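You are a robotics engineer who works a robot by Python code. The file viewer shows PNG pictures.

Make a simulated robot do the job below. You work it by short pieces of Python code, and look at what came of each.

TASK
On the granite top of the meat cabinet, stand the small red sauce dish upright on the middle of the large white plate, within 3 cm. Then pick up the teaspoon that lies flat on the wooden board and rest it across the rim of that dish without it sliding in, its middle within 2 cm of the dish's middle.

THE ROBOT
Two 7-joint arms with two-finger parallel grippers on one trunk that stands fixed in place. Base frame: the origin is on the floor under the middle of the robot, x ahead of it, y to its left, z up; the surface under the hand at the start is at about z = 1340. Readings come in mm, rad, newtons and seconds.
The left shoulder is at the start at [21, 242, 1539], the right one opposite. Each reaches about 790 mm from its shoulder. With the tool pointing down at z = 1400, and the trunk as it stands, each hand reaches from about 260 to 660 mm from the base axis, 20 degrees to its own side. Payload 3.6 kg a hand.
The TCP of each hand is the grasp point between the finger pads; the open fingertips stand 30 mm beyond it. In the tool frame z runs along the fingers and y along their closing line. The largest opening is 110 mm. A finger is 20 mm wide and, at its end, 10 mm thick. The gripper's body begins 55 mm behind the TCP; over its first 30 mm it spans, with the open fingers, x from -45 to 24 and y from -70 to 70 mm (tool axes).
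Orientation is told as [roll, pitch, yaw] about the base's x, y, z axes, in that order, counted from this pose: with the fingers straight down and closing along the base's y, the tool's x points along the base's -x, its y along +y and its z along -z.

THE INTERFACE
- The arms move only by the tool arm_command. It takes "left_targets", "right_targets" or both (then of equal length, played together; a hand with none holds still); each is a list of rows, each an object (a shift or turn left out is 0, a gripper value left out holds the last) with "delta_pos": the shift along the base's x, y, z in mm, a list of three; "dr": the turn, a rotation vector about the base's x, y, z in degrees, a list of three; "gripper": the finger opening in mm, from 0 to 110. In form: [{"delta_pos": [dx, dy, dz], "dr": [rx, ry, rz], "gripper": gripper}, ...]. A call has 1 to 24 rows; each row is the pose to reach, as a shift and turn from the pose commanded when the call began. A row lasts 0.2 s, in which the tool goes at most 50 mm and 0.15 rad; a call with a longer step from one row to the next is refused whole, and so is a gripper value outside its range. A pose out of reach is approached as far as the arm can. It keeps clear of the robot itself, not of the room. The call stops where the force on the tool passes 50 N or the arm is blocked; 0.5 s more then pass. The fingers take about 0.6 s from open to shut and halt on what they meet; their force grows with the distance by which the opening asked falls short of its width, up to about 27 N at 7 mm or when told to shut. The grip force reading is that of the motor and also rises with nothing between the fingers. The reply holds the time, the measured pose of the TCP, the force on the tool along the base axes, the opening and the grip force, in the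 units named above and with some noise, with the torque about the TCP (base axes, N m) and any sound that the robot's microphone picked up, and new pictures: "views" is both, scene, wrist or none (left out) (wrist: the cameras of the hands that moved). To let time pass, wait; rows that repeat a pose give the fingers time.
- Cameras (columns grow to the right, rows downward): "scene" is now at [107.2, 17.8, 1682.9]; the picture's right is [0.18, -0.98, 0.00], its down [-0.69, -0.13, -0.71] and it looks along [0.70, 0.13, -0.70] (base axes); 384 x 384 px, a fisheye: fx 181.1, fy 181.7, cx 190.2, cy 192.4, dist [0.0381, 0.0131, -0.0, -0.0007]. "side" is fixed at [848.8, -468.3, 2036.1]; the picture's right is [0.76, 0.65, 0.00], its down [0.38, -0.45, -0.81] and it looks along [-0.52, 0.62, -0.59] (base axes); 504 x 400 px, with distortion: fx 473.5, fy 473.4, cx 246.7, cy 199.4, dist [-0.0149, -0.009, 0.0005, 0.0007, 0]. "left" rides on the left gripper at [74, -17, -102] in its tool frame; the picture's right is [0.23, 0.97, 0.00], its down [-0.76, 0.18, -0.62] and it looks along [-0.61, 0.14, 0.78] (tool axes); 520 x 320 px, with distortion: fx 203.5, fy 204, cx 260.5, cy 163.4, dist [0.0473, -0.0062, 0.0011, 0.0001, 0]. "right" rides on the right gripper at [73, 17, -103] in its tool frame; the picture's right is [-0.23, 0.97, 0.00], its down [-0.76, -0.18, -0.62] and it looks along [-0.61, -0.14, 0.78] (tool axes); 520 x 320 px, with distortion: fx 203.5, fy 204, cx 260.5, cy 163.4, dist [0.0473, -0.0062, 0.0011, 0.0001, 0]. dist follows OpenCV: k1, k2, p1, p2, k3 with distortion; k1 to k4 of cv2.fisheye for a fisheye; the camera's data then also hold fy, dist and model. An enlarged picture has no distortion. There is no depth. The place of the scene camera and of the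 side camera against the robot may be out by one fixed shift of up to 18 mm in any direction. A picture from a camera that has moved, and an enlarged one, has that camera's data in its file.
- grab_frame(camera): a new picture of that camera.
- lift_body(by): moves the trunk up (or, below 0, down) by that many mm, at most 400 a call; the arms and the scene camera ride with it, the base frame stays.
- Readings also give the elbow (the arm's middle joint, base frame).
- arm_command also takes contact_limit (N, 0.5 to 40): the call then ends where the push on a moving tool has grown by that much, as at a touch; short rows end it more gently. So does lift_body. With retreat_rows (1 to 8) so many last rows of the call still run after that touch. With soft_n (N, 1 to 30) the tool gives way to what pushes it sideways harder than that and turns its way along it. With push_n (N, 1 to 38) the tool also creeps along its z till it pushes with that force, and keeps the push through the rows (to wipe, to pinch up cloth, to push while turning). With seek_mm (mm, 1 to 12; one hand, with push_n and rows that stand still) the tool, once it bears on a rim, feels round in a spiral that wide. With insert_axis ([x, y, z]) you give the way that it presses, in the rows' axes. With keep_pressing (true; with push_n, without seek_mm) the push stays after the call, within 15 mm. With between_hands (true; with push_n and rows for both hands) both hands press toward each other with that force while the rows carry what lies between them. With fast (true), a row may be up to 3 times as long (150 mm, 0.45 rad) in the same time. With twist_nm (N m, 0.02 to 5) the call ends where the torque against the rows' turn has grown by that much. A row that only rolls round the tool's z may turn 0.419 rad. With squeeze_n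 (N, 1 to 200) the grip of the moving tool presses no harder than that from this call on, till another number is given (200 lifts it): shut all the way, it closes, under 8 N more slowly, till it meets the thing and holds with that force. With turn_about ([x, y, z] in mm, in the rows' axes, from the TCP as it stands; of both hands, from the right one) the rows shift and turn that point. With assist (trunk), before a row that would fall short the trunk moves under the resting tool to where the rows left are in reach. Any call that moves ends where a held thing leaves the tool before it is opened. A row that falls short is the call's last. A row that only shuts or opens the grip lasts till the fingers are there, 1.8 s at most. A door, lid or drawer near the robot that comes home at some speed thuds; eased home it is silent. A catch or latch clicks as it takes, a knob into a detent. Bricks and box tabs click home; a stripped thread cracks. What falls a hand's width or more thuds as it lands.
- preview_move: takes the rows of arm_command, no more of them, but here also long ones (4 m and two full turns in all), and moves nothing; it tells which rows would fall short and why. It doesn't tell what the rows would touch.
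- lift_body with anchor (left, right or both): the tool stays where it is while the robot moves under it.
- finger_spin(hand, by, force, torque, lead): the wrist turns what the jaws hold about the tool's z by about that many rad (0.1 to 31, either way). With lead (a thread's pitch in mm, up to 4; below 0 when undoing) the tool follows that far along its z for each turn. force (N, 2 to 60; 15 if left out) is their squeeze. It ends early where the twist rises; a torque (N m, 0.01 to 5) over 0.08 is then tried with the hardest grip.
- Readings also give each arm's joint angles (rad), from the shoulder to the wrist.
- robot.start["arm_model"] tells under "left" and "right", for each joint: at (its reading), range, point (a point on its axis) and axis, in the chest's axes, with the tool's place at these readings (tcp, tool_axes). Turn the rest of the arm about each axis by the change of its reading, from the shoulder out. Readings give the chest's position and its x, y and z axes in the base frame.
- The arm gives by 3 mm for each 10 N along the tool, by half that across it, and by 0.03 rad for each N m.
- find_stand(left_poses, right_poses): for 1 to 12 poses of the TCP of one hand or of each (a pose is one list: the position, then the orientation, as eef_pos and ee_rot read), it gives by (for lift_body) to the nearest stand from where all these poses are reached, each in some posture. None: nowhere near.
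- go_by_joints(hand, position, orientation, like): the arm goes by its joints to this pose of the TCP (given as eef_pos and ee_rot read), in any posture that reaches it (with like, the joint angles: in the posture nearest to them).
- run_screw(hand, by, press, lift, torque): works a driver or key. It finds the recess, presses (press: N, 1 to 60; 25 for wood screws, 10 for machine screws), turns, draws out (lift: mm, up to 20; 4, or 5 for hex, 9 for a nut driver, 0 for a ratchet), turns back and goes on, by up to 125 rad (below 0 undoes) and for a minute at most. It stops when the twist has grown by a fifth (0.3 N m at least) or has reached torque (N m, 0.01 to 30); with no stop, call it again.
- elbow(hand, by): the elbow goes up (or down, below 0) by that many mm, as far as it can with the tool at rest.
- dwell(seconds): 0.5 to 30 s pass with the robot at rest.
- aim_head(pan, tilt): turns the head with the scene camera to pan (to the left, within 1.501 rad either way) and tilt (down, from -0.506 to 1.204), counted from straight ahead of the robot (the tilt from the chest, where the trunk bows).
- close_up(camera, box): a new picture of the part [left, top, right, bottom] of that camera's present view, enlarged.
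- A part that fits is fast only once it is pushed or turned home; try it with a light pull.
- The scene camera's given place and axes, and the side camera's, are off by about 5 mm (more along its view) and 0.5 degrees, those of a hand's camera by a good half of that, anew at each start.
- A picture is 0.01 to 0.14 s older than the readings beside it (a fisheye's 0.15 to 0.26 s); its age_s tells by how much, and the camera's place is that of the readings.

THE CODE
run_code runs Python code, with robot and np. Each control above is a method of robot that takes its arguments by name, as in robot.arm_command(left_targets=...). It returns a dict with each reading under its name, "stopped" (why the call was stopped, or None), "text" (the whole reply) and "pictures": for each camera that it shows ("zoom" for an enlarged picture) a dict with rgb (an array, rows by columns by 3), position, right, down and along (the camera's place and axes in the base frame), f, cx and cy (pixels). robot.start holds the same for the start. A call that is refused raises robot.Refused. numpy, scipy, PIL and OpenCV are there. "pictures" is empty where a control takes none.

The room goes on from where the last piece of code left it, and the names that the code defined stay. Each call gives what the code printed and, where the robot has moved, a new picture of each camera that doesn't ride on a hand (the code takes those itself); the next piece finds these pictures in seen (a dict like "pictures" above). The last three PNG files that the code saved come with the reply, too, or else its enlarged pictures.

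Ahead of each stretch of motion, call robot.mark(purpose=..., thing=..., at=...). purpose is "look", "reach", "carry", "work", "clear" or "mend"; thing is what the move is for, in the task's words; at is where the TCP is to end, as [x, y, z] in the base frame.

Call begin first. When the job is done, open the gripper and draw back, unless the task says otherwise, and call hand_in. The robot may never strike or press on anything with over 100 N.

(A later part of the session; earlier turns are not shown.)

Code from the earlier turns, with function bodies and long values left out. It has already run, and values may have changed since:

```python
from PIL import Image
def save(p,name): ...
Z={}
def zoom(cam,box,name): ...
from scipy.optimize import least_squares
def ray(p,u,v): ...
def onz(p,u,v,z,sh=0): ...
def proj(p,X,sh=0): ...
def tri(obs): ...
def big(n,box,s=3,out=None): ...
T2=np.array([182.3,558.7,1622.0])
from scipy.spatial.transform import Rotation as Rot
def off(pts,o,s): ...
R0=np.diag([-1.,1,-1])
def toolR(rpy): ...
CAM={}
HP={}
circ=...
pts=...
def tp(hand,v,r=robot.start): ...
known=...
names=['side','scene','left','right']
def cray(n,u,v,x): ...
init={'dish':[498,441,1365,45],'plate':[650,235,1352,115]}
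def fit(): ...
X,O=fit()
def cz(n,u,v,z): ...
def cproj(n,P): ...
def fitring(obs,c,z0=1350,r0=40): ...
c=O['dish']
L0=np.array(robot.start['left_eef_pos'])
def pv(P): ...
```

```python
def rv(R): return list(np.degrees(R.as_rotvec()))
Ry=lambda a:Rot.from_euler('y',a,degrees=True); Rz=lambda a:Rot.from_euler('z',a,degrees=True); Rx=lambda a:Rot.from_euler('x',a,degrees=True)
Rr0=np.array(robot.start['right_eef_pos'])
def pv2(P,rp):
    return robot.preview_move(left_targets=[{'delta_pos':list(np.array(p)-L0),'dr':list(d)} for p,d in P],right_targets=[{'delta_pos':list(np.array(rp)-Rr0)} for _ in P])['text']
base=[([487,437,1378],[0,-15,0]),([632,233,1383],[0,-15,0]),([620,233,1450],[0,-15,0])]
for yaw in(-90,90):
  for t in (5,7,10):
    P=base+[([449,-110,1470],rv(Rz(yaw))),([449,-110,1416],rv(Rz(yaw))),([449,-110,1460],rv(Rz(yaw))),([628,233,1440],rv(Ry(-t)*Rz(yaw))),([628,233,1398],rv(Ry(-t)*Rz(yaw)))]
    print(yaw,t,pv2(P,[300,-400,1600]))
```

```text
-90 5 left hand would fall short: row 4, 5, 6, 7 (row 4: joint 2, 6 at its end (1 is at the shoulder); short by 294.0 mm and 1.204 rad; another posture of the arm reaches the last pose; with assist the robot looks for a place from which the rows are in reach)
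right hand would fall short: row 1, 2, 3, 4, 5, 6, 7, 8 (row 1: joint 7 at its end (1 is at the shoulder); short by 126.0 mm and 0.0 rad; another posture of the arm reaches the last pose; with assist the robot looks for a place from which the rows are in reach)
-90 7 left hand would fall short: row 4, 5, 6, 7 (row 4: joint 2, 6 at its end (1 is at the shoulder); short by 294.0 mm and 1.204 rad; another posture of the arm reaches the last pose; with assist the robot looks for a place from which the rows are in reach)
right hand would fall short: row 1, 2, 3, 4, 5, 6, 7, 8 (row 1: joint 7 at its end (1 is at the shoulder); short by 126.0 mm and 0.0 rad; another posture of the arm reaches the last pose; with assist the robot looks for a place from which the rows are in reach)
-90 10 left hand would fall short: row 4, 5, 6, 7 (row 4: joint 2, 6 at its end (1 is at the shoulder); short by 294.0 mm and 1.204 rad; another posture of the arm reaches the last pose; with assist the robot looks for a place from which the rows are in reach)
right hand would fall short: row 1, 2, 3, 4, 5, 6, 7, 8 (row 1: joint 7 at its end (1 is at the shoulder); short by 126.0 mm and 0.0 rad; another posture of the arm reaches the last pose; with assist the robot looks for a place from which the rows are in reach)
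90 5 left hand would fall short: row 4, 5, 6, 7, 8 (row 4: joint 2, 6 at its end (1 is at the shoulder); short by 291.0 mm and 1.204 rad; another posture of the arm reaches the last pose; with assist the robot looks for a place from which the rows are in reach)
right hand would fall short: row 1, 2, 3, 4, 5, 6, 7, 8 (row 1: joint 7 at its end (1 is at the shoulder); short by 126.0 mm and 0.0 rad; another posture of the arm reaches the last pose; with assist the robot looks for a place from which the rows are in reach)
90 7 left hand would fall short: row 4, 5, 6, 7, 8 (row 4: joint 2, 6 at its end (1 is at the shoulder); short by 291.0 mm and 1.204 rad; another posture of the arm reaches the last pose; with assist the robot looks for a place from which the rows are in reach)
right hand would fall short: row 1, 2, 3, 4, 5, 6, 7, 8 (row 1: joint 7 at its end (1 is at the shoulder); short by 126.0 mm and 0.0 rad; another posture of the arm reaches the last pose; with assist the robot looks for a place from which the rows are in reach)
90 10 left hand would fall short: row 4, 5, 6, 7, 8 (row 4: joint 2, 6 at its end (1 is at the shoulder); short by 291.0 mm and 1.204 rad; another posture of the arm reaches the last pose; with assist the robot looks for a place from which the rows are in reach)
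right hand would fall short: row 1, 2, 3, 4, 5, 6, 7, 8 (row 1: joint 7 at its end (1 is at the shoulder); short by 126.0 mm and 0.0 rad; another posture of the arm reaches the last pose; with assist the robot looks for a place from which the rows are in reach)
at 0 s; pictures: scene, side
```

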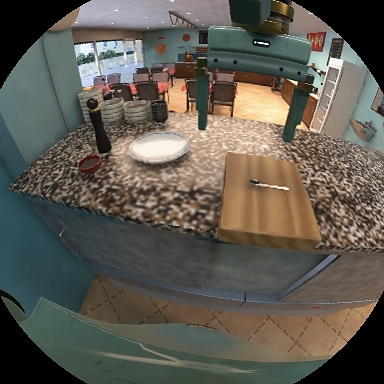

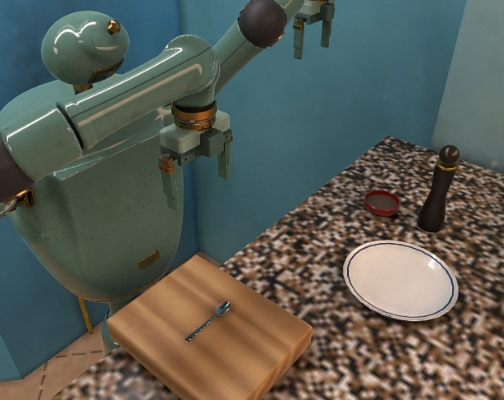

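```python
AM=robot.start['arm_model']
CP=np.array(robot.start['chest position']); CA=np.array(robot.start['chest axes']).T
def fk(h,q,dz=0):
    m=AM[h]; R=np.eye(3); t=np.zeros(3); P=[]
    for i in range(7):
        a=np.array(m['axis'][i]);a=a/np.linalg.norm(a);p=np.array(m['point'][i]); P.append(R@p+t)
        Ri=Rot.from_rotvec(a*(q[i]-m['at'][i])).as_matrix(); t=R@(p-Ri@p)+t; R=R@Ri
    c=CP+[0,0,dz]
    return c+CA@(R@np.array(m['tcp'])+t),CA@R@np.array(m['tool_axes']).T,[c+CA@p for p in P]
def ik(h,p,Rw,q0,dz=0,w=0.5):
    lo,hi=np.array(AM[h]['range']).T; Rt=Rw.as_matrix()@R0
    def res(q):
        a,b,_=fk(h,q,dz); return np.r_[a-p,300*Rot.from_matrix(b@Rt.T).as_rotvec(),w*(q-q0)]
    s=least_squares(res,np.clip(q0,lo+1e-3,hi-1e-3),bounds=(lo,hi),max_nfev=60); return s.x,np.linalg.norm(s.fun[:6])
def sols(h,p,Rw,n=25,dz=0):
    lo,hi=np.array(AM[h]['range']).T; rng=np.random.default_rng(0); S=[]
    for i in range(n):
        q,e=ik(h,np.array(p,float),Rw,rng.uniform(lo,hi),dz)
        if e<1: S.append((np.minimum(q-lo,hi-q).min(),q))
    S.sort(key=lambda s:-s[0])
    for m,q in S[:8]: print('  ',round(m,2),q.round(2),fk(h,q,dz)[2][3].round())
for nm,p,Rw in [('spoon-90',[449,-110,1416],Rz(-90)),('spoon+90',[449,-110,1416],Rz(90)),('dish',[487,437,1378],Ry(-15)),('plate',[632,233,1383],Ry(-15)),('sp place',[628,233,1398],Ry(-8)*Rz(-90))]:
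    print(nm); sols('left',p,Rw,14)
```

```text
spoon-90
   0.18 [ 1.71 -0.22 -1.54  0.96  2.36 -2.02  0.29] [ 316.  146. 1581.]
   0.07 [ 1.5  -0.27 -1.16  0.97 -2.79  2.4   1.83] [ 315.  134. 1528.]
   0.0 [ 1.33 -0.38 -0.81  0.96  2.66  2.86  1.32] [ 299.  108. 1488.]
   0.0 [ 1.33 -0.38 -0.81  0.96  2.11 -2.86  0.78] [ 299.  108. 1488.]
spoon+90
   0.18 [ 1.75 -0.22 -1.6   0.97 -2.04  1.97 -1.03] [ 315.  146. 1589.]
   0.0 [ 1.36 -0.35 -0.88  0.97  2.86  2.75 -1.68] [ 303.  114. 1495.]
   0.0 [ 2.16 -0.4  -2.39  0.97 -0.87  1.47 -1.09] [ 265.  102. 1676.]
dish
   0.3 [-0.7   2.26  0.31  1.6   2.31 -0.99  0.55] [ 175.  477. 1677.]
   0.22 [ 2.09 -0.18  2.2   1.6  -1.53 -1.18 -0.93] [ 300.  211. 1678.]
   0.1 [ 2.27 -0.01  2.47  1.6   0.72  0.9   1.8 ] [ 275.  257. 1720.]
   0.05 [ 0.91  1.   -0.52  1.6  -2.81  2.21  2.66] [ 179.  496. 1446.]
   0.0 [ 2.32  0.07  2.57  1.6  -2.14 -0.81 -0.8 ] [ 265.  279. 1731.]
   0.0 [ 0.77  0.67 -0.05  1.6   2.54  2.86  1.91] [ 211.  435. 1381.]
   0.0 [-0.65  2.5   0.02  1.6  -0.89  0.76  3.  ] [ 195.  430. 1719.]
   0.0 [ 0.89  0.97 -0.47  1.6  -2.86  2.25  2.62] [ 181.  493. 1440.]
plate
   0.72 [ 1.33  0.32 -0.82  0.93  1.55 -2.07  1.08] [ 319.  320. 1483.]
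   0.27 [ 1.2   0.11 -0.27  0.93  2.6   2.3   2.46] [ 320.  269. 1450.]
   0.05 [ 1.92 -0.36  2.32  0.93  0.68  1.26  2.39] [ 310.  154. 1622.]
   0.02 [ 1.88 -0.39  2.2   0.93  0.77  1.32  2.34] [ 310.  147. 1612.]
   0.0 [ 1.37  0.35 -0.94  0.93 -2.86  2.01  2.89] [ 319.  327. 1493.]
   0.0 [ 1.85 -0.4   2.13  0.93 -1.55 -1.36 -0.06] [ 310.  143. 1605.]
   0.0 [ 1.37  0.35 -0.94  0.93 -2.86  2.01  2.89] [ 319.  327. 1493.]
   0.0 [ 1.99 -0.27  2.57  0.93 -2.07 -1.15 -0.  ] [ 309.  174. 1640.]
sp place
   0.53 [ 1.35  0.14 -0.46  0.71  1.36 -2.33 -0.52] [ 330.  273. 1495.]
   0.08 [ 1.82 -0.32  2.06  0.71 -1.51 -1.62 -1.41] [ 320.  169. 1598.]
   0.0 [ 1.47  0.27 -0.97  0.71 -2.86  2.12  1.17] [ 328.  302. 1522.]
   0.0 [ 1.36  0.16 -0.53  0.71  2.86  2.31  0.94] [ 330.  278. 1498.]
   0.0 [ 1.94 -0.21  2.57  0.71 -2.08 -1.44 -1.36] [ 318.  194. 1626.]
at 0 s; pictures: none, as the robot has not moved
```

```python
Z['side0']=robot.start['pictures']['side'];CAM['side0']='side';Z['sc_0']=robot.start['pictures']['scene'];CAM['sc_0']='scene'
for uv in [(390,137),(433,148),(503,172),(222,265)]: print(uv,cz('side0',*uv,1339).round())
for uv in [(10,187),(85,122),(218,229),(370,250)]: print(uv,cz('sc_0',*uv,1339).round())
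print('mill base',cz('side_mill',243,325,1339).round(),cz('side_mill',198,318,1339).round(),cz('side_mill',288,333,1339).round())
q0=np.array(robot.start['left_joint angles'])
pre=np.array([455,437,1490.])
for seed in ([1.2,1.0,-0.8,1.6,1.4,-2.2,1.0],[1.6,1.1,-1.3,1.6,1.7,-2.0,1.0]):
    q1,e=ik('left',pre,Ry(-15),np.array(seed)); print(q1.round(2),e)
    for s in np.linspace(0,1,11):
        p,R,P=fk('left',q0+(q1-q0)*s); d=(pre-L0)/np.linalg.norm(pre-L0)
        print(round(s,1),p.round(),R[:,2].round(2),'elb',P[3].round(),'wr',P[5].round(),'dev',np.linalg.norm(np.cross(p-L0,d)).round())
```

```text
(390, 137) [ 342.  784. 1339.]
(433, 148) [ 469.  804. 1339.]
(503, 172) [ 667.  802. 1339.]
(222, 265) [ 334.   44. 1339.]
(10, 187) [ 334.  775. 1339.]
(85, 122) [ 886.  786. 1339.]
(218, 229) [ 341.    0. 1339.]
(370, 250) [ 324. -421. 1339.]
mill base [ 609.  455. 1339.] [ 583.  443. 1339.] [ 636.  467. 1339.]
[ 1.42  1.16 -0.92  1.64  2.29 -2.34  1.27] 0.0019999747431049086
0.0 [ 183.  559. 1651.] [ 0.  0. -1.] elb [ 236.  286. 1762.] wr [ 183.  559. 1841.] dev 1.0
0.1 [  93.  627. 1679.] [-0.27  0.33 -0.91] elb [ 247.  318. 1741.] wr [ 144.  565. 1851.] dev 38.0
0.2 [  10.  663. 1756.] [-0.57  0.57 -0.59] elb [ 255.  347. 1718.] wr [ 119.  555. 1868.] dev 26.0
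0.3 [ -36.  652. 1876.] [-0.78  0.62 -0.06] elb [ 258.  375. 1694.] wr [ 112.  533. 1887.] dev 84.0
0.4 [ -14.  588. 2003.] [-0.73  0.44  0.52] elb [ 258.  400. 1668.] wr [ 125.  504. 1904.] dev 224.0
0.5 [  87.  491. 2087.] [-0.37  0.09  0.92] elb [ 254.  424. 1642.] wr [ 158.  474. 1911.] dev 368.0
0.6 [ 241.  395. 2083.] [ 0.18 -0.27  0.94] elb [ 245.  447. 1617.] wr [ 207.  447. 1904.] dev 455.0
0.7 [ 394.  334. 1982.] [ 0.68 -0.49  0.55] elb [ 232.  467. 1592.] wr [ 265.  427. 1877.] dev 442.0
0.8 [ 490.  326. 1813.] [ 0.87 -0.48 -0.08] elb [ 215.  486. 1570.] wr [ 324.  418. 1829.] dev 332.0
0.9 [ 505.  367. 1633.] [ 0.69 -0.29 -0.67] elb [ 193.  504. 1549.] wr [ 374.  421. 1759.] dev 167.0
1.0 [ 455.  437. 1490.] [ 0.26  0.   -0.97] elb [ 167.  520. 1533.] wr [ 406.  437. 1674.] dev 0.0
[ 1.71  1.22 -1.31  1.64  2.27 -2.13  1.15] 0.00101484122643592
0.0 [ 183.  559. 1651.] [ 0.  0. -1.] elb [ 236.  286. 1762.] wr [ 183.  559. 1841.] dev 1.0
0.1 [  81.  623. 1689.] [-0.25  0.33 -0.91] elb [ 241.  319. 1748.] wr [ 128.  560. 1862.] dev 29.0
0.2 [ -16.  648. 1773.] [-0.56  0.57 -0.6 ] elb [ 242.  349. 1732.] wr [  91.  540. 1888.] dev 3.0
0.3 [ -77.  617. 1896.] [-0.81  0.58 -0.1 ] elb [ 242.  376. 1715.] wr [  77.  507. 1914.] dev 104.0
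0.4 [ -63.  534. 2025.] [-0.81  0.35  0.47] elb [ 239.  402. 1696.] wr [  90.  468. 1935.] dev 257.0
0.5 [  38.  425. 2111.] [-0.48 -0.03  0.88] elb [ 234.  426. 1675.] wr [ 128.  430. 1944.] dev 409.0
0.6 [ 203.  330. 2111.] [ 0.09 -0.37  0.92] elb [ 226.  449. 1653.] wr [ 186.  401. 1936.] dev 499.0
0.7 [ 374.  284. 2010.] [ 0.63 -0.54  0.56] elb [ 215.  471. 1630.] wr [ 254.  386. 1904.] dev 484.0
0.8 [ 488.  297. 1837.] [ 0.88 -0.47 -0.06] elb [ 199.  491. 1607.] wr [ 321.  387. 1849.] dev 365.0
0.9 [ 512.  357. 1647.] [ 0.72 -0.25 -0.65] elb [ 179.  509. 1585.] wr [ 375.  405. 1770.] dev 185.0
1.0 [ 455.  437. 1490.] [ 0.26  0.   -0.97] elb [ 153.  525. 1564.] wr [ 406.  437. 1674.] dev 0.0
at 0 s; pictures: none, as the robot has not moved
```

```python
lo,hi=np.array(AM['left']['range']).T
def ik3(p,Rw,q3,seed,dz=0):
    Rt=Rw.as_matrix()@R0
    def res(q):
        a,b,_=fk('left',q,dz); return np.r_[a-p,300*Rot.from_matrix(b@Rt.T).as_rotvec(),300*(q[2]-q3)]
    s=least_squares(res,seed,max_nfev=40); return s.x,np.linalg.norm(s.fun)
def scan(nm,p,Rw,seed,q3s,dz=0):
    print(nm); q=np.array(seed,float)
    for q3 in q3s:
        qq,e=ik3(np.array(p,float),Rw,q3,q,dz)
        if e<1: print('   ',qq.round(2),'m',np.minimum(qq-lo,hi-qq).min().round(2),fk('left',qq,dz)[2][3].round())
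for t in (15,20,25):
    scan('spoon t%d'%t,[449,-100,1416],Rz(-90)*Ry(-t),[1.3,-.3,-.7,1,2.7,2.3,1.4],[-0.9,-.75,-.6,-.45])
scan('spoon t15 up',[449,-100,1416],Rz(-90)*Ry(-15),[1.3,-.3,-.7,1,2.7,2.3,1.4],[-0.9,-.75,-.6,-.45],80)
scan('pre30',[445,437,1460],Ry(-30),[1.1,.6,0,1.7,2.2,2.3,1.8],[-.4,-.2,0,.3,.6,.9])
scan('dish30',[483,437,1378],Ry(-30),[1.1,.6,0,1.7,2.2,2.3,1.8],[-.4,-.2,0,.3,.6,.9])
scan('pre15 neg',[455,437,1470],Ry(-15),[1.7,1.2,-1.3,1.7,-2.0,2.1,2.6],[-.9,-1.3,-1.7,-2.1])
scan('plate neg',[632,233,1383],Ry(-15),[1.5,.35,-1.3,.9,-2.5,2.0,2.9],[-.9,-1.3,-1.7,-2.1])
```

```text
spoon t15
    [ 1.28 -0.16 -0.9   1.24  3.36  2.36  1.86] m -0.5 [ 318.  171. 1468.]
    [ 1.2  -0.23 -0.75  1.24  3.03  2.57  1.64] m -0.16 [ 307.  151. 1449.]
    [ 1.13 -0.32 -0.6   1.24  2.6   2.83  1.33] m 0.04 [ 293.  128. 1434.]
spoon t20
    [ 1.26 -0.11 -0.9   1.3   3.49  2.24  1.96] m -0.63 [ 319.  186. 1460.]
    [ 1.17 -0.19 -0.75  1.3   3.18  2.44  1.76] m -0.32 [ 308.  165. 1440.]
    [ 1.1  -0.28 -0.6   1.3   2.82  2.66  1.5 ] m 0.05 [ 294.  140. 1424.]
    [ 1.03 -0.39 -0.45  1.3   2.32  2.96  1.11] m -0.1 [ 278.  113. 1414.]
spoon t25
    [ 1.24 -0.06 -0.9   1.35  3.61  2.12  2.04] m -0.75 [ 319.  201. 1453.]
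    [ 1.15 -0.14 -0.75  1.35  3.33  2.31  1.86] m -0.46 [ 308.  179. 1431.]
    [ 1.07 -0.24 -0.6   1.35  3.    2.51  1.63] m -0.13 [ 294.  153. 1414.]
    [ 1.   -0.35 -0.45  1.35  2.59  2.75  1.33] m 0.05 [ 278.  124. 1404.]
spoon t15 up
    [ 1.09 -0.15 -0.9   1.26  3.27  2.25  1.87] m -0.41 [ 299.  172. 1492.]
    [ 1.   -0.23 -0.75  1.26  2.98  2.41  1.67] m -0.12 [ 284.  152. 1475.]
    [ 0.93 -0.32 -0.6   1.26  2.66  2.57  1.44] m 0.08 [ 267.  128. 1462.]
    [ 0.86 -0.43 -0.45  1.26  2.32  2.71  1.2 ] m -0.02 [ 249.  102. 1456.]
pre30
    [ 0.84  1.27 -0.4   1.92  1.91  4.33  1.09] m -1.47 [ 115.  537. 1489.]
    [ 0.73  1.15 -0.2   1.92  1.93  4.14  1.15] m -1.28 [ 130.  525. 1458.]
    [ 0.69  0.94 -0.    1.92  2.    3.78  1.28] m -0.92 [ 159.  495. 1415.]
dish30
    [ 0.67  1.14 -0.4   1.82  1.64  4.52  0.93] m -1.66 [ 129.  521. 1445.]
    [ 0.58  1.   -0.2   1.82  1.62  4.34  0.94] m -1.48 [ 139.  502. 1410.]
    [ 0.55  0.8  -0.    1.82  1.6   4.08  0.96] m -1.22 [ 159.  467. 1369.]
    [0.62 0.42 0.3  1.82 1.55 3.59 0.96] m -0.73 [ 207.  376. 1325.]
    [0.8  0.06 0.6  1.82 1.68 2.91 1.15] m -0.05 [ 259.  278. 1338.]
    [ 1.02 -0.18  0.9   1.82  1.58  2.56  1.09] m 0.22 [ 295.  209. 1391.]
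pre15 neg
    [ 1.35  1.18 -0.9   1.67 -2.55  2.26  2.73] m 0.27 [ 161.  522. 1525.]
    [ 1.65  1.24 -1.3   1.67 -2.32  2.06  2.87] m 0.13 [ 149.  528. 1556.]
    [ 1.97  1.24 -1.7   1.67 -2.14  1.9   2.95] m 0.05 [ 140.  528. 1584.]
    [ 2.28  1.21 -2.1   1.67 -1.96  1.74  3.02] m -0.02 [ 133.  525. 1614.]
plate neg
    [ 1.35  0.34 -0.9   0.93 -2.9   2.03  2.87] m -0.04 [ 319.  325. 1490.]
    [ 1.51  0.41 -1.3   0.93 -2.46  1.81  3.06] m -0.06 [ 318.  342. 1527.]
    [ 1.68  0.42 -1.7   0.93 -2.04  1.59  3.18] m -0.18 [ 316.  345. 1566.]
    [ 1.84  0.37 -2.1   0.93 -1.62  1.37  3.23] m -0.23 [ 314.  333. 1604.]
at 0 s; pictures: none, as the robot has not moved
```

```python
def show(qa,qb):
    A=fk('left',qa)[0];B=fk('left',qb)[0];d=(B-A)/np.linalg.norm(B-A)
    print(qa.round(2),qb.round(2))
    for s in np.linspace(0,1,11):
        p,R,P=fk('left',qa+(qb-qa)*s); t=np.clip((p-A)@d,0,np.linalg.norm(B-A))
        print(round(s,1),p.round(),R[:,2].round(2),'elb',P[3].round(),'wr',P[5].round(),'dev',np.linalg.norm(p-A-t*d).round())
for q3 in(-0.8,-1.3):
    qb,e=ik3(np.array([455,437,1470.]),Rz(-15)*Ry(-15),q3,np.array([1.35,1.18,-.9,1.67,-2.55,2.26,2.5])); show(q0,qb)
qa,e=ik3(np.array([600,233,1450.]),Ry(-15),2.3,np.array([1.92,-.36,2.32,.93,.68,1.26,2.39]))
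qb,e=ik3(np.array([449,-90,1480.]),Rz(-90)*Ry(-10),-1.5,np.array([1.6,-.2,-1.5,1,-2.3,2.1,2.0])); show(qa,qb)
```

```text
[ 2.35  0.05  1.24  1.56 -0.01  2.22  0.51] [ 1.28  1.17 -0.8   1.63 -2.54  2.29  2.43]
0.0 [ 183.  559. 1651.] [ 0.  0. -1.] elb [ 236.  286. 1762.] wr [ 183.  559. 1841.] dev 0.0
0.1 [  87.  555. 1668.] [-0.33 -0.06 -0.94] elb [ 250.  318. 1738.] wr [ 150.  567. 1847.] dev 97.0
0.2 [  19.  516. 1712.] [-0.58 -0.23 -0.78] elb [ 260.  348. 1711.] wr [ 130.  560. 1860.] dev 180.0
0.3 [  -4.  453. 1769.] [-0.68 -0.47 -0.56] elb [ 264.  376. 1683.] wr [ 126.  542. 1876.] dev 245.0
0.4 [  25.  383. 1821.] [-0.61 -0.7  -0.36] elb [ 264.  402. 1654.] wr [ 141.  517. 1890.] dev 291.0
0.5 [ 100.  321. 1848.] [-0.39 -0.89 -0.25] elb [ 259.  426. 1626.] wr [ 174.  490. 1895.] dev 320.0
0.6 [ 204.  282. 1837.] [-0.09 -0.96 -0.26] elb [ 249.  449. 1598.] wr [ 222.  465. 1886.] dev 334.0
0.7 [ 313.  275. 1783.] [ 0.18 -0.9  -0.39] elb [ 234.  469. 1573.] wr [ 278.  446. 1858.] dev 312.0
0.8 [ 402.  302. 1692.] [ 0.36 -0.71 -0.61] elb [ 214.  488. 1550.] wr [ 334.  436. 1808.] dev 242.0
0.9 [ 452.  359. 1581.] [ 0.38 -0.41 -0.83] elb [ 190.  506. 1531.] wr [ 380.  437. 1739.] dev 132.0
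1.0 [ 455.  437. 1470.] [ 0.25 -0.07 -0.97] elb [ 162.  521. 1517.] wr [ 407.  450. 1654.] dev 0.0
[ 2.35  0.05  1.24  1.56 -0.01  2.22  0.51] [ 1.65  1.24 -1.3   1.63 -2.24  2.03  2.6 ]
0.0 [ 183.  559. 1651.] [ 0.  0. -1.] elb [ 236.  286. 1762.] wr [ 183.  559. 1841.] dev 0.0
0.1 [  72.  556. 1680.] [-0.3  -0.02 -0.95] elb [ 242.  319. 1747.] wr [ 129.  561. 1861.] dev 114.0
0.2 [  -9.  509. 1729.] [-0.54 -0.17 -0.82] elb [ 244.  350. 1730.] wr [  94.  542. 1886.] dev 213.0
0.3 [ -41.  433. 1789.] [-0.65 -0.41 -0.64] elb [ 244.  379. 1710.] wr [  82.  510. 1911.] dev 291.0
0.4 [ -14.  348. 1841.] [-0.59 -0.65 -0.48] elb [ 242.  405. 1690.] wr [  97.  472. 1932.] dev 346.0
0.5 [  65.  275. 1869.] [-0.38 -0.85 -0.37] elb [ 236.  430. 1668.] wr [ 137.  436. 1940.] dev 377.0
0.6 [ 178.  233. 1858.] [-0.1  -0.92 -0.37] elb [ 227.  453. 1645.] wr [ 196.  408. 1929.] dev 386.0
0.7 [ 299.  231. 1803.] [ 0.18 -0.86 -0.48] elb [ 214.  475. 1621.] wr [ 265.  394. 1895.] dev 358.0
0.8 [ 398.  271. 1710.] [ 0.35 -0.66 -0.66] elb [ 197.  495. 1598.] wr [ 331.  397. 1835.] dev 276.0
0.9 [ 454.  344. 1592.] [ 0.38 -0.38 -0.84] elb [ 174.  513. 1576.] wr [ 382.  417. 1753.] dev 150.0
1.0 [ 455.  437. 1470.] [ 0.25 -0.07 -0.97] elb [ 147.  529. 1556.] wr [ 407.  450. 1654.] dev 0.0
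[ 2.1  -0.44  2.3   1.13  0.66  1.36  2.27] [ 1.82 -0.05 -1.5   1.13 -1.92  1.9   2.17]
0.0 [ 600.  233. 1450.] [ 0.26  0.   -0.97] elb [ 283.  129. 1668.] wr [ 551.  233. 1634.] dev 0.0
0.1 [ 562.  392. 1544.] [ 0.18  0.47 -0.86] elb [ 287.  146. 1672.] wr [ 529.  302. 1707.] dev 189.0
0.2 [ 479.  492. 1676.] [-0.05  0.81 -0.58] elb [ 290.  159. 1676.] wr [ 489.  338. 1787.] dev 365.0
0.3 [ 370.  508. 1820.] [-0.38  0.9  -0.22] elb [ 291.  169. 1679.] wr [ 441.  337. 1861.] dev 515.0
0.4 [ 264.  435. 1940.] [-0.7   0.71  0.11] elb [ 292.  175. 1680.] wr [ 397.  300. 1919.] dev 628.0
0.5 [ 190.  292. 2007.] [-0.91  0.3   0.28] elb [ 293.  178. 1679.] wr [ 363.  235. 1954.] dev 674.0
0.6 [ 165.  118. 2000.] [-0.96 -0.19  0.22] elb [ 296.  179. 1673.] wr [ 347.  154. 1957.] dev 627.0
0.7 [ 195.  -39. 1919.] [-0.82 -0.57 -0.04] elb [ 301.  180. 1664.] wr [ 351.   69. 1926.] dev 510.0
0.8 [ 267. -137. 1783.] [-0.56 -0.71 -0.42] elb [ 307.  183. 1651.] wr [ 373.   -2. 1863.] dev 357.0
0.9 [ 359. -154. 1625.] [-0.26 -0.56 -0.78] elb [ 314.  188. 1635.] wr [ 408.  -47. 1774.] dev 182.0
1.0 [ 449.  -90. 1480.] [-0.   -0.17 -0.98] elb [ 321.  198. 1617.] wr [ 449.  -57. 1667.] dev 0.0
at 0 s; pictures: none, as the robot has not moved
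```

```python
def best(p,Rw,dz,seed,q3s):
    b=(-9,None)
    for q3 in q3s:
        qq,e=ik3(np.array(p,float),Rw,q3,np.array(seed,float),dz)
        if e<1:
            m=np.minimum(qq-lo,hi-qq).min()
            if m>b[0]: b=(m,qq)
    return (round(b[0],2),b[1].round(2),fk('left',b[1],dz)[2][3].round()) if b[1] is not None else None
for dz in (0,100):
  for ty in (0,10):
    for tx in (-15,0,15,30):
        print(dz,'fwd',ty,'right',tx,best([449,-105,1416],Ry(-ty)*Rz(-90)*Ry(-tx),dz,[1.1,-.3,-.6,1,2.5,2.4,1.3],np.arange(-1.1,-.2,.05)))
for pre_ in ([([430,300,1650],[0,-45,0])],[([400,437,1600],[0,-45,0]),([483,437,1378],[0,-30,0])],[([483,437,1378],[0,-30,0])]):
    P=pre_+[([620,233,1450],[0,-30,0]),([449,-100,1460],rv(Rz(-90)*Ry(-15))),([449,-100,1416],rv(Rz(-90)*Ry(-15)))]
    print(pv(P))
```

```text
0 fwd 0 right -15 (np.float64(-0.07), array([ 1.52, -0.47, -1.1 ,  0.66,  2.87,  2.83,  1.31]), array([ 288.,   78., 1538.]))
0 fwd 0 right 0 (np.float64(0.03), array([ 1.33, -0.35, -0.85,  0.99,  2.74,  2.84,  1.37]), array([ 303.,  116., 1489.]))
0 fwd 0 right 15 (np.float64(0.09), array([ 1.15, -0.3 , -0.65,  1.22,  2.77,  2.71,  1.46]), array([ 297.,  132., 1440.]))
0 fwd 0 right 30 (np.float64(0.06), array([ 0.97, -0.33, -0.45,  1.39,  2.8 ,  2.58,  1.48]), array([ 276.,  131., 1395.]))
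0 fwd 10 right -15 (np.float64(-0.06), array([ 1.44, -0.4 , -1.1 ,  0.92,  2.64,  2.92,  1.34]), array([ 297.,   97., 1516.]))
0 fwd 10 right 0 (np.float64(0.08), array([ 1.28, -0.31, -0.9 ,  1.19,  2.68,  2.78,  1.48]), array([ 304.,  127., 1471.]))
0 fwd 10 right 15 (np.float64(0.12), array([ 1.09, -0.28, -0.7 ,  1.38,  2.71,  2.63,  1.53]), array([ 293.,  139., 1422.]))
0 fwd 10 right 30 (np.float64(0.09), array([ 0.91, -0.31, -0.5 ,  1.53,  2.76,  2.48,  1.51]), array([ 268.,  134., 1379.]))
100 fwd 0 right -15 (np.float64(-0.07), array([ 1.28, -0.46, -1.1 ,  0.68,  2.93,  2.53,  1.56]), array([ 281.,   80., 1574.]))
100 fwd 0 right 0 (np.float64(0.06), array([ 1.09, -0.34, -0.85,  1.02,  2.77,  2.54,  1.55]), array([ 283.,  117., 1522.]))
100 fwd 0 right 15 (np.float64(0.08), array([ 0.91, -0.3 , -0.65,  1.23,  2.78,  2.44,  1.55]), array([ 266.,  132., 1477.]))
100 fwd 0 right 30 (np.float64(0.04), array([ 0.73, -0.36, -0.4 ,  1.38,  2.74,  2.36,  1.44]), array([ 232.,  121., 1441.]))
100 fwd 10 right -15 (np.float64(0.0), array([ 1.19, -0.4 , -1.1 ,  0.93,  2.7 ,  2.6 ,  1.6 ]), array([ 283.,   97., 1546.]))
100 fwd 10 right 0 (np.float64(0.1), array([ 1.02, -0.3 , -0.9 ,  1.21,  2.67,  2.5 ,  1.62]), array([ 277.,  127., 1500.]))
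100 fwd 10 right 15 (np.float64(0.12), array([ 0.84, -0.28, -0.7 ,  1.39,  2.71,  2.36,  1.6 ]), array([ 254.,  138., 1457.]))
100 fwd 10 right 30 (np.float64(0.07), array([ 0.67, -0.31, -0.5 ,  1.51,  2.8 ,  2.2 ,  1.53]), array([ 222.,  134., 1424.]))
left hand would fall short: row 1, 2, 3, 4 (row 1: joint 1, 2 at its end (1 is at the shoulder); short by 101.0 mm and 0.227 rad; another posture of the arm reaches the last pose; with assist the robot looks for a place from which the rows are in reach)
left hand would fall short: row 4, 5 (row 4: joint 2, 6 at its end (1 is at the shoulder); short by 250.0 mm and 1.082 rad; another posture of the arm reaches the last pose; with assist the robot looks for a place from which the rows are in reach)
left hand would fall short: row 3, 4 (row 3: joint 2, 6 at its end (1 is at the shoulder); short by 253.0 mm and 1.082 rad; another posture of the arm reaches the last pose; with assist the robot looks for a place from which the rows are in reach)
at 0 s; pictures: scene, side
```

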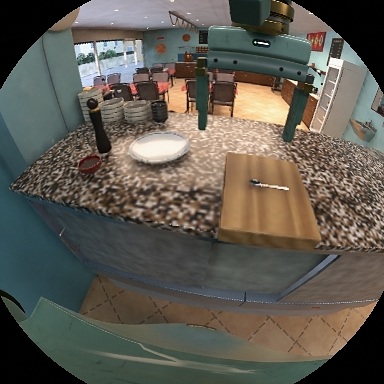

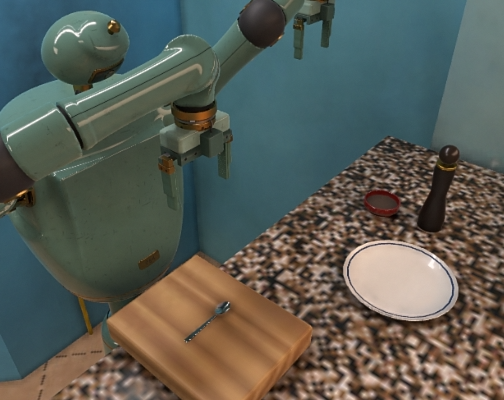

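```python
tail=[([449,-100,1460],rv(Rz(-90)*Ry(-15))),([449,-100,1416],rv(Rz(-90)*Ry(-15)))]
for nm,P in [('a',[([182,560,1420],[0,-30,0]),([483,437,1378],[0,-30,0]),([620,233,1450],[0,-30,0])]),
 ('b',[([300,420,1480],[0,-15,0]),([487,437,1378],[0,-15,0]),([632,233,1400],[0,-15,0])]),
 ('c',[([300,380,1600],[0,-15,0]),([487,437,1378],[0,-15,0]),([632,233,1400],[0,-15,0])]),
 ('d',[([350,437,1550],[0,-30,0]),([483,437,1378],[0,-30,0]),([628,233,1400],[0,-30,0])]),
 ('e',[([487,437,1378],[0,-15,0]),([632,233,1400],[0,-15,0]),([615,233,1440],[0,0,0]),([590,80,1440],[0,0,-30])]),
 ('f',[([300,437,1450],[0,-45,0]),([483,437,1378],[0,-45,0]),([628,233,1400],[0,-45,0])]),
 ('g',[([250,400,1550],[0,0,0]),([487,437,1378],[0,-15,0]),([632,233,1400],[0,-15,0])]),
 ]:
    print(nm,pv(P+tail))
for t in (15,25):
    scan('pre',[450,437,1460],Ry(-t),[1.3,-.2,1.1,1.7,1.4,2.4,1.2],[.9,1.1,1.3,1.5,1.8])
    scan('dish',[485,437,1378],Ry(-t),[1.3,-.2,1.1,1.7,1.4,2.4,1.2],[.7,.9,1.1,1.3,1.5])
```

```text
a left hand would fall short: row 4, 5 (row 4: joint 2, 6 at its end (1 is at the shoulder); short by 250.0 mm and 1.082 rad; another posture of the arm reaches the last pose; with assist the robot looks for a place from which the rows are in reach)
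b left hand would fall short: row 4, 5 (row 4: joint 2, 6 at its end (1 is at the shoulder); short by 255.0 mm and 1.03 rad; another posture of the arm reaches the last pose; with assist the robot looks for a place from which the rows are in reach)
c left hand would fall short: row 4, 5 (row 4: joint 2, 3 at its end (1 is at the shoulder); short by 324.0 mm and 1.326 rad; another posture of the arm reaches the last pose; with assist the robot looks for a place from which the rows are in reach)
d left hand would fall short: row 4 (row 4: the arm would meet the other arm; short by 10.0 mm and 0.035 rad; another posture of the arm reaches the last pose; with assist the robot looks for a place from which the rows are in reach)
e left hand would fall short: row 5, 6 (row 5: joint 2, 6 at its end (1 is at the shoulder); short by 192.0 mm and 0.89 rad; another posture of the arm reaches the last pose; with assist the robot looks for a place from which the rows are in reach)
f left hand would fall short: row 4 (row 4: the arm would meet the other arm; short by 11.0 mm and 0.052 rad; another posture of the arm reaches the last pose; with assist the robot looks for a place from which the rows are in reach)
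g left hand would fall short: row 4, 5 (row 4: joint 2, 6 at its end (1 is at the shoulder); short by 255.0 mm and 1.03 rad; another posture of the arm reaches the last pose; with assist the robot looks for a place from which the rows are in reach)
pre
    [ 1.47 -0.26  1.1   1.7   0.86  2.57  0.81] m 0.14 [ 328.  186. 1519.]
    [ 1.63 -0.32  1.3   1.7   0.94  2.25  1.  ] m 0.08 [ 325.  170. 1562.]
    [ 1.79 -0.35  1.5   1.7   0.95  2.    1.13] m 0.05 [ 317.  163. 1604.]
    [ 2.03 -0.33  1.8   1.7   0.91  1.66  1.31] m 0.07 [ 297.  168. 1666.]
dish
    [ 1.13 -0.16  0.9   1.61  1.2   2.67  0.99] m 0.19 [ 311.  216. 1422.]
    [ 1.28 -0.25  1.1   1.61  1.24  2.37  1.11] m 0.16 [ 320.  192. 1460.]
    [ 1.42 -0.3   1.3   1.61  1.23  2.12  1.19] m 0.1 [ 325.  177. 1500.]
    [ 1.58 -0.33  1.5   1.61  1.2   1.9   1.26] m 0.08 [ 326.  170. 1541.]
pre
    [ 1.43 -0.29  1.1   1.84  1.04  2.55  0.8 ] m 0.12 [ 326.  179. 1508.]
    [ 1.6  -0.35  1.3   1.84  1.12  2.23  0.94] m 0.05 [ 323.  162. 1554.]
    [ 1.78 -0.38  1.5   1.84  1.14  1.97  1.05] m 0.02 [ 315.  154. 1600.]
    [ 2.04 -0.36  1.8   1.84  1.12  1.62  1.18] m 0.04 [ 294.  160. 1667.]
dish
    [ 0.92 -0.03  0.7   1.75  1.4   2.93  0.96] m -0.07 [ 282.  250. 1366.]
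    [ 1.06 -0.17  0.9   1.75  1.45  2.59  1.06] m 0.23 [ 301.  211. 1402.]
    [ 1.22 -0.27  1.1   1.75  1.45  2.33  1.1 ] m 0.13 [ 314.  183. 1444.]
    [ 1.38 -0.33  1.3   1.75  1.43  2.1   1.13] m 0.07 [ 321.  167. 1488.]
    [ 1.55 -0.36  1.5   1.75  1.41  1.88  1.16] m 0.04 [ 323.  160. 1532.]
at 0 s; pictures: scene, side
```

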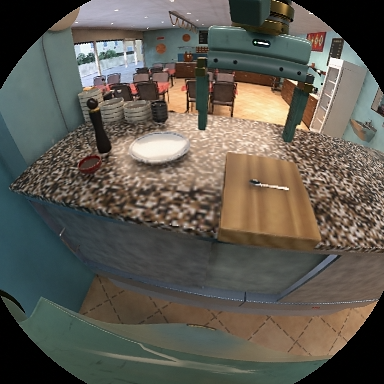

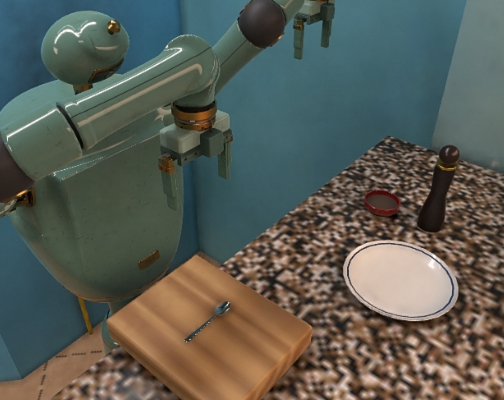

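```python
def pv3(P,dz,nr,rt):
    Lt=[{'delta_pos':list(np.array(p)-L0-[0,0,dz]),'dr':list(d)} for p,d in P]
    Rt=[({'delta_pos':[0,0,0]} if i<nr else rt) for i in range(len(P))]
    return robot.preview_move(left_targets=Lt,right_targets=Rt)['text']
rt={'delta_pos':[10,-290,0],'dr':[0,0,-45]}
for dz in (80,):
  for t in (20,25,30):
    for via in ([350,437,1600],[380,450,1540],[440,437,1470]):
        P=[(via,[0,-t,0]),([450,437,1450],[0,-t,0]),([483,437,1378],[0,-t,0]),([483,430,1420],[0,-t,0]),([530,320,1430],[0,-t,0]),([628,233,1420],[0,-t,0]),([628,233,1383],[0,-t,0]),([600,233,1450],[0,-t,0])]+tail+[([449,-100,1460],rv(Rz(-90)*Ry(-15))),([628,233,1440],[0,-15,0]),([628,233,1398],[0,-15,0])]
        print(dz,t,via,pv3(P,dz,7,rt))
```

```text
80 20 [350, 437, 1600] every row is in reach
80 20 [380, 450, 1540] every row is in reach
80 20 [440, 437, 1470] every row is in reach
80 25 [350, 437, 1600] every row is in reach
80 25 [380, 450, 1540] every row is in reach
80 25 [440, 437, 1470] every row is in reach
80 30 [350, 437, 1600] every row is in reach
80 30 [380, 450, 1540] every row is in reach
80 30 [440, 437, 1470] every row is in reach
at 0 s; pictures: scene, side
```

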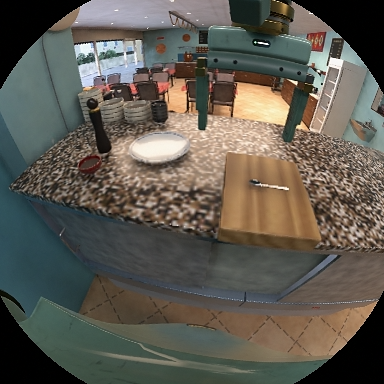

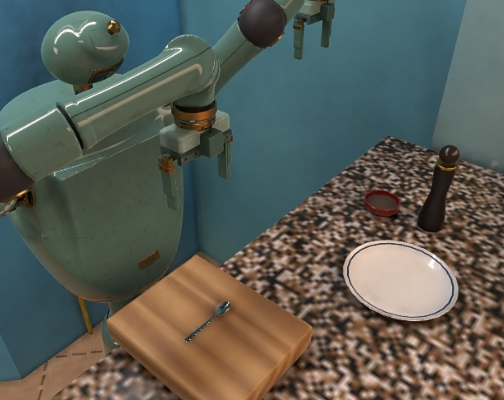

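```python
from scipy.interpolate import PchipInterpolator
from scipy.spatial.transform import Slerp
def st(r,h='left'):
    global last; last=r
    print('stopped',r['stopped'],'| t',r['t'],r[h+'_eef_pos'],r[h+'_ee_rot'],'F',r[h+'_ft_force'],'w',r[h+'_gripper_width'],'gf',r[h+'_grasp_force'],'\n q',r[h+'_joint angles'],'elbow',r[h+'_elbow'],'chest',r.get('chest position'))
def cur(h='left'): return np.array(last[h+'_eef_pos'],float),Rot.from_euler('xyz',last[h+'_ee_rot'])
def bez(C,s):
    C=[np.array(c,float) for c in C]
    while len(C)>1: C=[a*(1-s)+b*s for a,b in zip(C,C[1:])]
    return C[0]
def ease(n,a=.25):
    t=np.arange(1,n+1)/n; v=1/(1-a)
    return np.where(t<a,v*t*t/(2*a),np.where(t>1-a,1-v*(1-t)**2/(2*a),v*(t-a/2)))
def rows(ctrl,Rg,n,h='left',grip=None,frm=None,rw=(0,1)):
    p0,Ra=frm or cur(h); S=np.linspace(0,1,300); P=np.array([bez([p0]+list(ctrl),s) for s in S]); L=np.r_[0,np.cumsum(np.linalg.norm(np.diff(P,axis=0),axis=1))]
    dr=np.degrees((Rg*Ra.inv()).as_rotvec()) if Rg is not None else np.zeros(3); out=[]
    for e in ease(n):
        p=np.array([np.interp(e*L[-1],L,P[:,k]) for k in range(3)]); f=np.clip((e-rw[0])/(rw[1]-rw[0]),0,1)
        o={'delta_pos':[float(v) for v in p-p0],'dr':[float(v) for v in dr*f]}
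        if grip is not None: o['gripper']=grip
        out.append(o)
    return out
def after(P,h='left'):
    p0,Ra=cur(h); return [{'delta_pos':list(np.array(p)-p0),'dr':rv(Rg*Ra.inv())} for p,Rg in P]
TD=Ry(-25); TS=Rz(-90)*Ry(-15)
pre=np.array([455,437,1440.])
robot.mark(purpose='reach',thing='small red sauce dish',at=[484,437,1378])
r=robot.lift_body(by=80); st(r)
rw_=rows([[330,470,1660],[415,437,1525],pre],TD,15,rw=(0,.7))
rest=[([484,437,1378],TD),([484,430,1420],TD),([530,320,1430],TD),([628,233,1420],TD),([628,233,1383],TD),([600,233,1450],TD),([449,-100,1460],TS),([449,-100,1416],TS),([449,-100,1460],TS),([628,233,1440],Ry(-15)),([628,233,1398],Ry(-15))]
Lt=rw_[2::2]+after(rest); k=len(rw_[2::2])+5
pr=robot.preview_move(left_targets=Lt,right_targets=[({'delta_pos':[0,0,0]} if i<k else rt) for i in range(len(Lt))])['text']; print(pr)
if pr.startswith('every'):
    r=robot.arm_command(left_targets=rw_,views='wrist'); st(r); Image.fromarray(r['pictures']['left']['rgb']).resize((1040,640),Image.LANCZOS).save('l.png')
```

```text
stopped None | t 1.5 [183.9, 558.6, 1731.6] [0.003, 0.0, 0.0] F [-0.7, 0.0, 0.4] w 110.0 gf 0.1 
 q [2.21, 0.11, 1.091, 1.559, -0.037, 2.436, 0.264] elbow [258.7, 300.2, 1809.6] chest [0.9, 0.7, 1618.1]
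every row is in reach
stopped None | t 5.6 [454.6, 436.6, 1441.0] [-0.005, -0.437, 0.0] F [0.8, 0.9, -0.6] w 110.0 gf 0.2 
 q [1.073, -0.248, 1.018, 1.869, 1.407, 2.548, 0.939] elbow [296.7, 190.7, 1482.7] chest [0.7, 0.5, 1618.2]
at 6 s; pictures: scene, side, l.png
```

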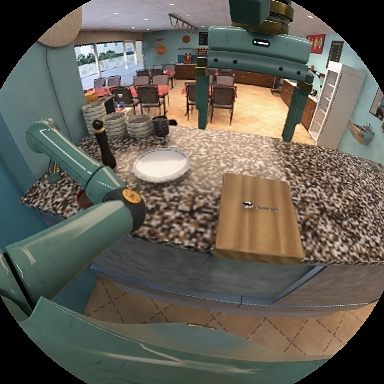

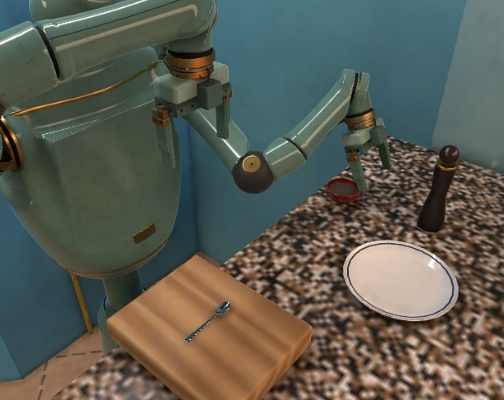

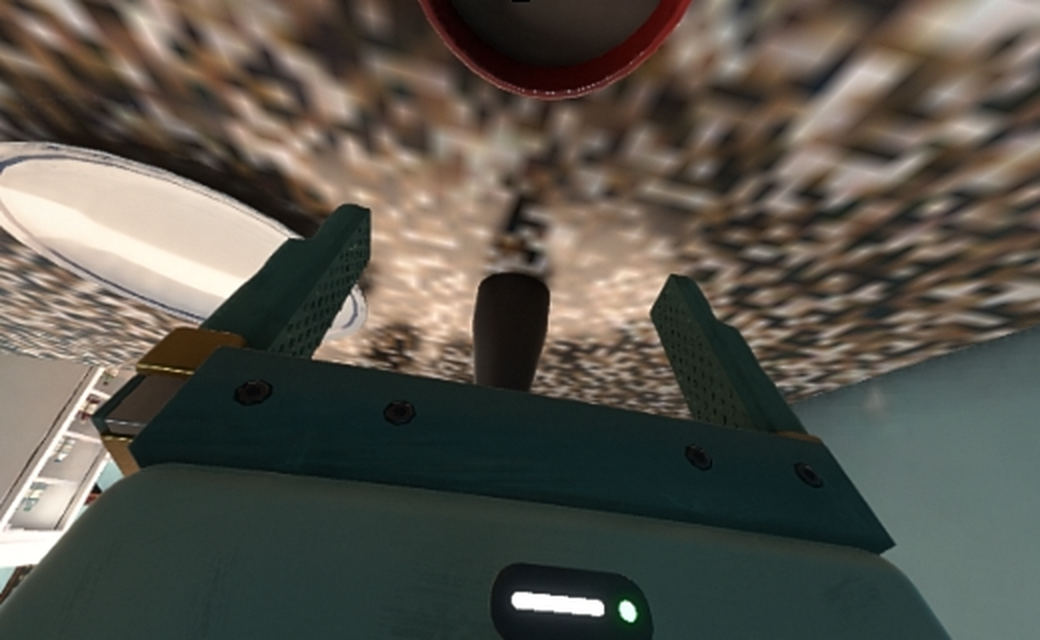

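```python
print(r['text'])
def zoom(cam,box,name):
    rr=robot.close_up(camera=cam,box=box); p=rr['pictures']['zoom']; Z[name]=p; save(p,name+'.png'); CAM[name]=cam
    if cam in('left','right'): HP[name]=toolR(last[cam+'_ee_rot'])
    return p
Z['l1']=r['pictures']['left'];CAM['l1']='left';HP['l1']=toolR(last['left_ee_rot'])
zoom('side',[310,155,380,225],'side_dish2')
zoom('left',[190,0,370,110],'L_dish2')
zoom('scene',[60,170,120,230],'sc_dish2')
```

```text
t: 5.6
left_eef_pos: [454.6, 436.6, 1441.0]
left_ee_rot: [-0.005, -0.437, 0.0]
left_ft_force: [0.8, 0.9, -0.6]
left_wrist_torque: [-0.01, 0.02, 0.02]
left_gripper_width: 110.0
left_grasp_force: 0.2
left_joint angles: [1.073, -0.248, 1.018, 1.869, 1.407, 2.548, 0.939]
left_elbow: [296.7, 190.7, 1482.7]
right_eef_pos: [349.3, -14.8, 1674.3]
right_ee_rot: [0.002, 0.003, -0.002]
right_ft_force: [-0.5, -0.4, -0.1]
right_wrist_torque: [-0.02, 0.01, 0.01]
right_gripper_width: 110.0
right_grasp_force: 0.0
right_joint angles: [2.264, 0.236, -1.634, 1.555, -1.595, 2.07, -2.505]
right_elbow: [261.3, -285.7, 1815.2]
left joints allow a turn about the tool's z of: [4.014, -2.094]
trunk travel left (down, up): [-732.0, 31.0]
chest position: [0.7, 0.5, 1618.2]
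chest axes: [[1.0, 0.0, -0.0006], [0.0, 1.0, -0.0001], [0.0006, 0.0001, 1.0]]
head pan, tilt: [0.182, 0.78]
at 6 s; pictures: side_dish2.png, L_dish2.png, sc_dish2.png
```

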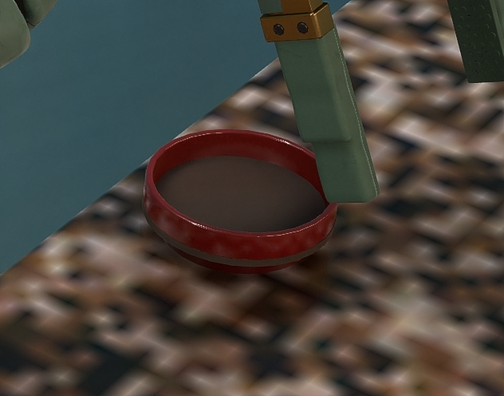

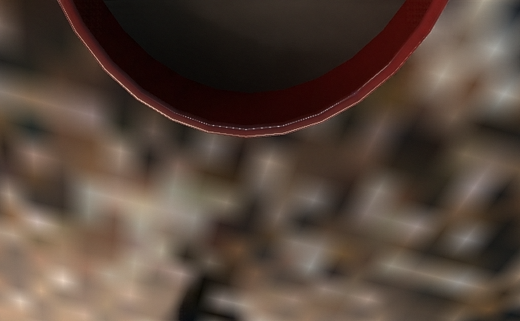

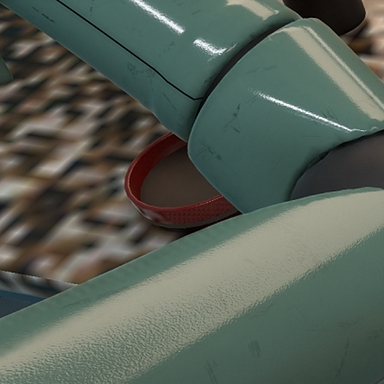

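```python
def fitc(obs,z,r0=None,c0=(400,437)):
    P=np.array([cz(n,u,v,z)[:2] for n,L in obs for u,v in L])
    s=least_squares(lambda x:np.linalg.norm(P-x[:2],axis=1)-(r0 or x[2]),list(c0)+[40]); return s.x.round(1),np.abs(s.fun).max().round(1)
a=('side_dish2',[(149,175),(158,153),(185,137),(220,131),(260,135),(300,148),(157,198),(180,218),(215,231),(255,235),(295,229),(325,213)])
b=('L_dish2',[(66,0),(88,38),(113,70),(145,98),(180,118),(215,129),(252,132),(290,126),(325,113),(360,94),(392,66),(420,33),(438,2)])
c_=('sc_dish2',[(128,182),(135,163),(152,145),(168,135),(134,198),(155,209),(185,208),(215,200)])
for o in (a,b,c_): print(o[0],fitc([o],1364.8),fitc([o],1364.8,40.3))
p=robot.grab_frame(camera='side')['pictures']['side']
d=np.abs(p['rgb'].astype(int)-robot.start['pictures']['side']['rgb'].astype(int)).sum(2)
Image.fromarray(np.clip(d*2,0,255).astype(np.uint8)).save('diff.png')
```

```text
side_dish2 (array([392.4, 422.5,  40.5]), np.float64(0.7)) (array([392.3, 422.4,  40. ]), np.float64(0.9))
L_dish2 (array([394.8, 423.9,  39.3]), np.float64(0.3)) (array([393.6, 423.6,  40. ]), np.float64(0.7))
sc_dish2 (array([416.2, 424.9,  41. ]), np.float64(0.4)) (array([415.5, 425.4,  40. ]), np.float64(0.8))
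at 6 s; pictures: diff.png
```

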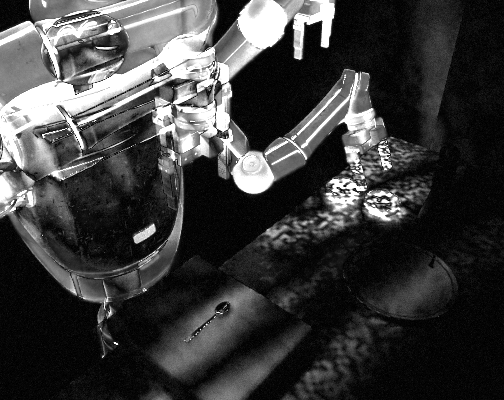

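```python
print({k:v for k,v in Z['sc_dish2'].items() if k!='rgb'})
rr=robot.grab_frame(camera='side'); print(rr['text'][:200])
zoom('side',[310,155,380,225],'side_dish3')
zoom('left',[190,0,370,110],'L_dish3')
zoom('scene',[60,170,120,230],'sc_dish3')
for a,b in [('side_dish2','side_dish3'),('L_dish2','L_dish3'),('sc_dish2','sc_dish3')]: print(np.abs(Z[a]['rgb'].astype(int)-Z[b]['rgb']).mean(),Z[b]['age_s'])
```

```text
{'position': array([ 106.1,   17.7, 1762.5]), 'right': array([ 0.1806, -0.9836,  0.    ]), 'down': array([-0.6916, -0.127 , -0.711 ]), 'along': array([ 0.6994,  0.1284, -0.7032]), 'f': 843.9, 'cx': 726.5, 'cy': 148.8, 'age_s': 0.239}
taken
0.7995029661696328 0.028
9.80233045770429 0.035
0.8000782154224537 0.239
at 6 s; pictures: side_dish3.png, L_dish3.png, sc_dish3.png
```

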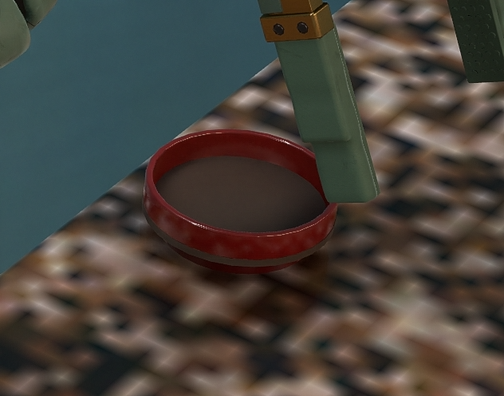

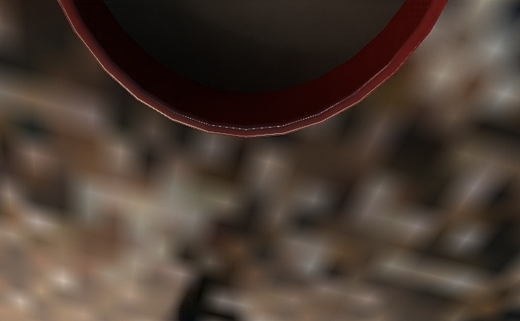

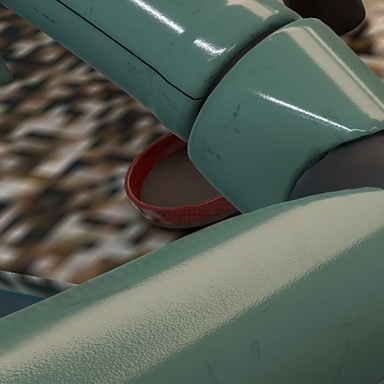

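```python
r=robot.dwell(seconds=0.5); st(r)
zoom('side',[310,155,380,225],'side_dish3')
zoom('left',[190,0,370,110],'L_dish3')
zoom('scene',[60,170,120,230],'sc_dish3')
```

```text
stopped None | t 6.1 [454.9, 437.2, 1440.1] [-0.005, -0.435, 0.001] F [1.1, -1.2, 0.0] w 110.0 gf 0.1 
 q [1.072, -0.246, 1.016, 1.866, 1.41, 2.546, 0.944] elbow [297.2, 188.6, 1484.0] chest [0.8, 0.6, 1618.2]
at 6 s; pictures: scene, side, side_dish3.png, L_dish3.png, sc_dish3.png
```

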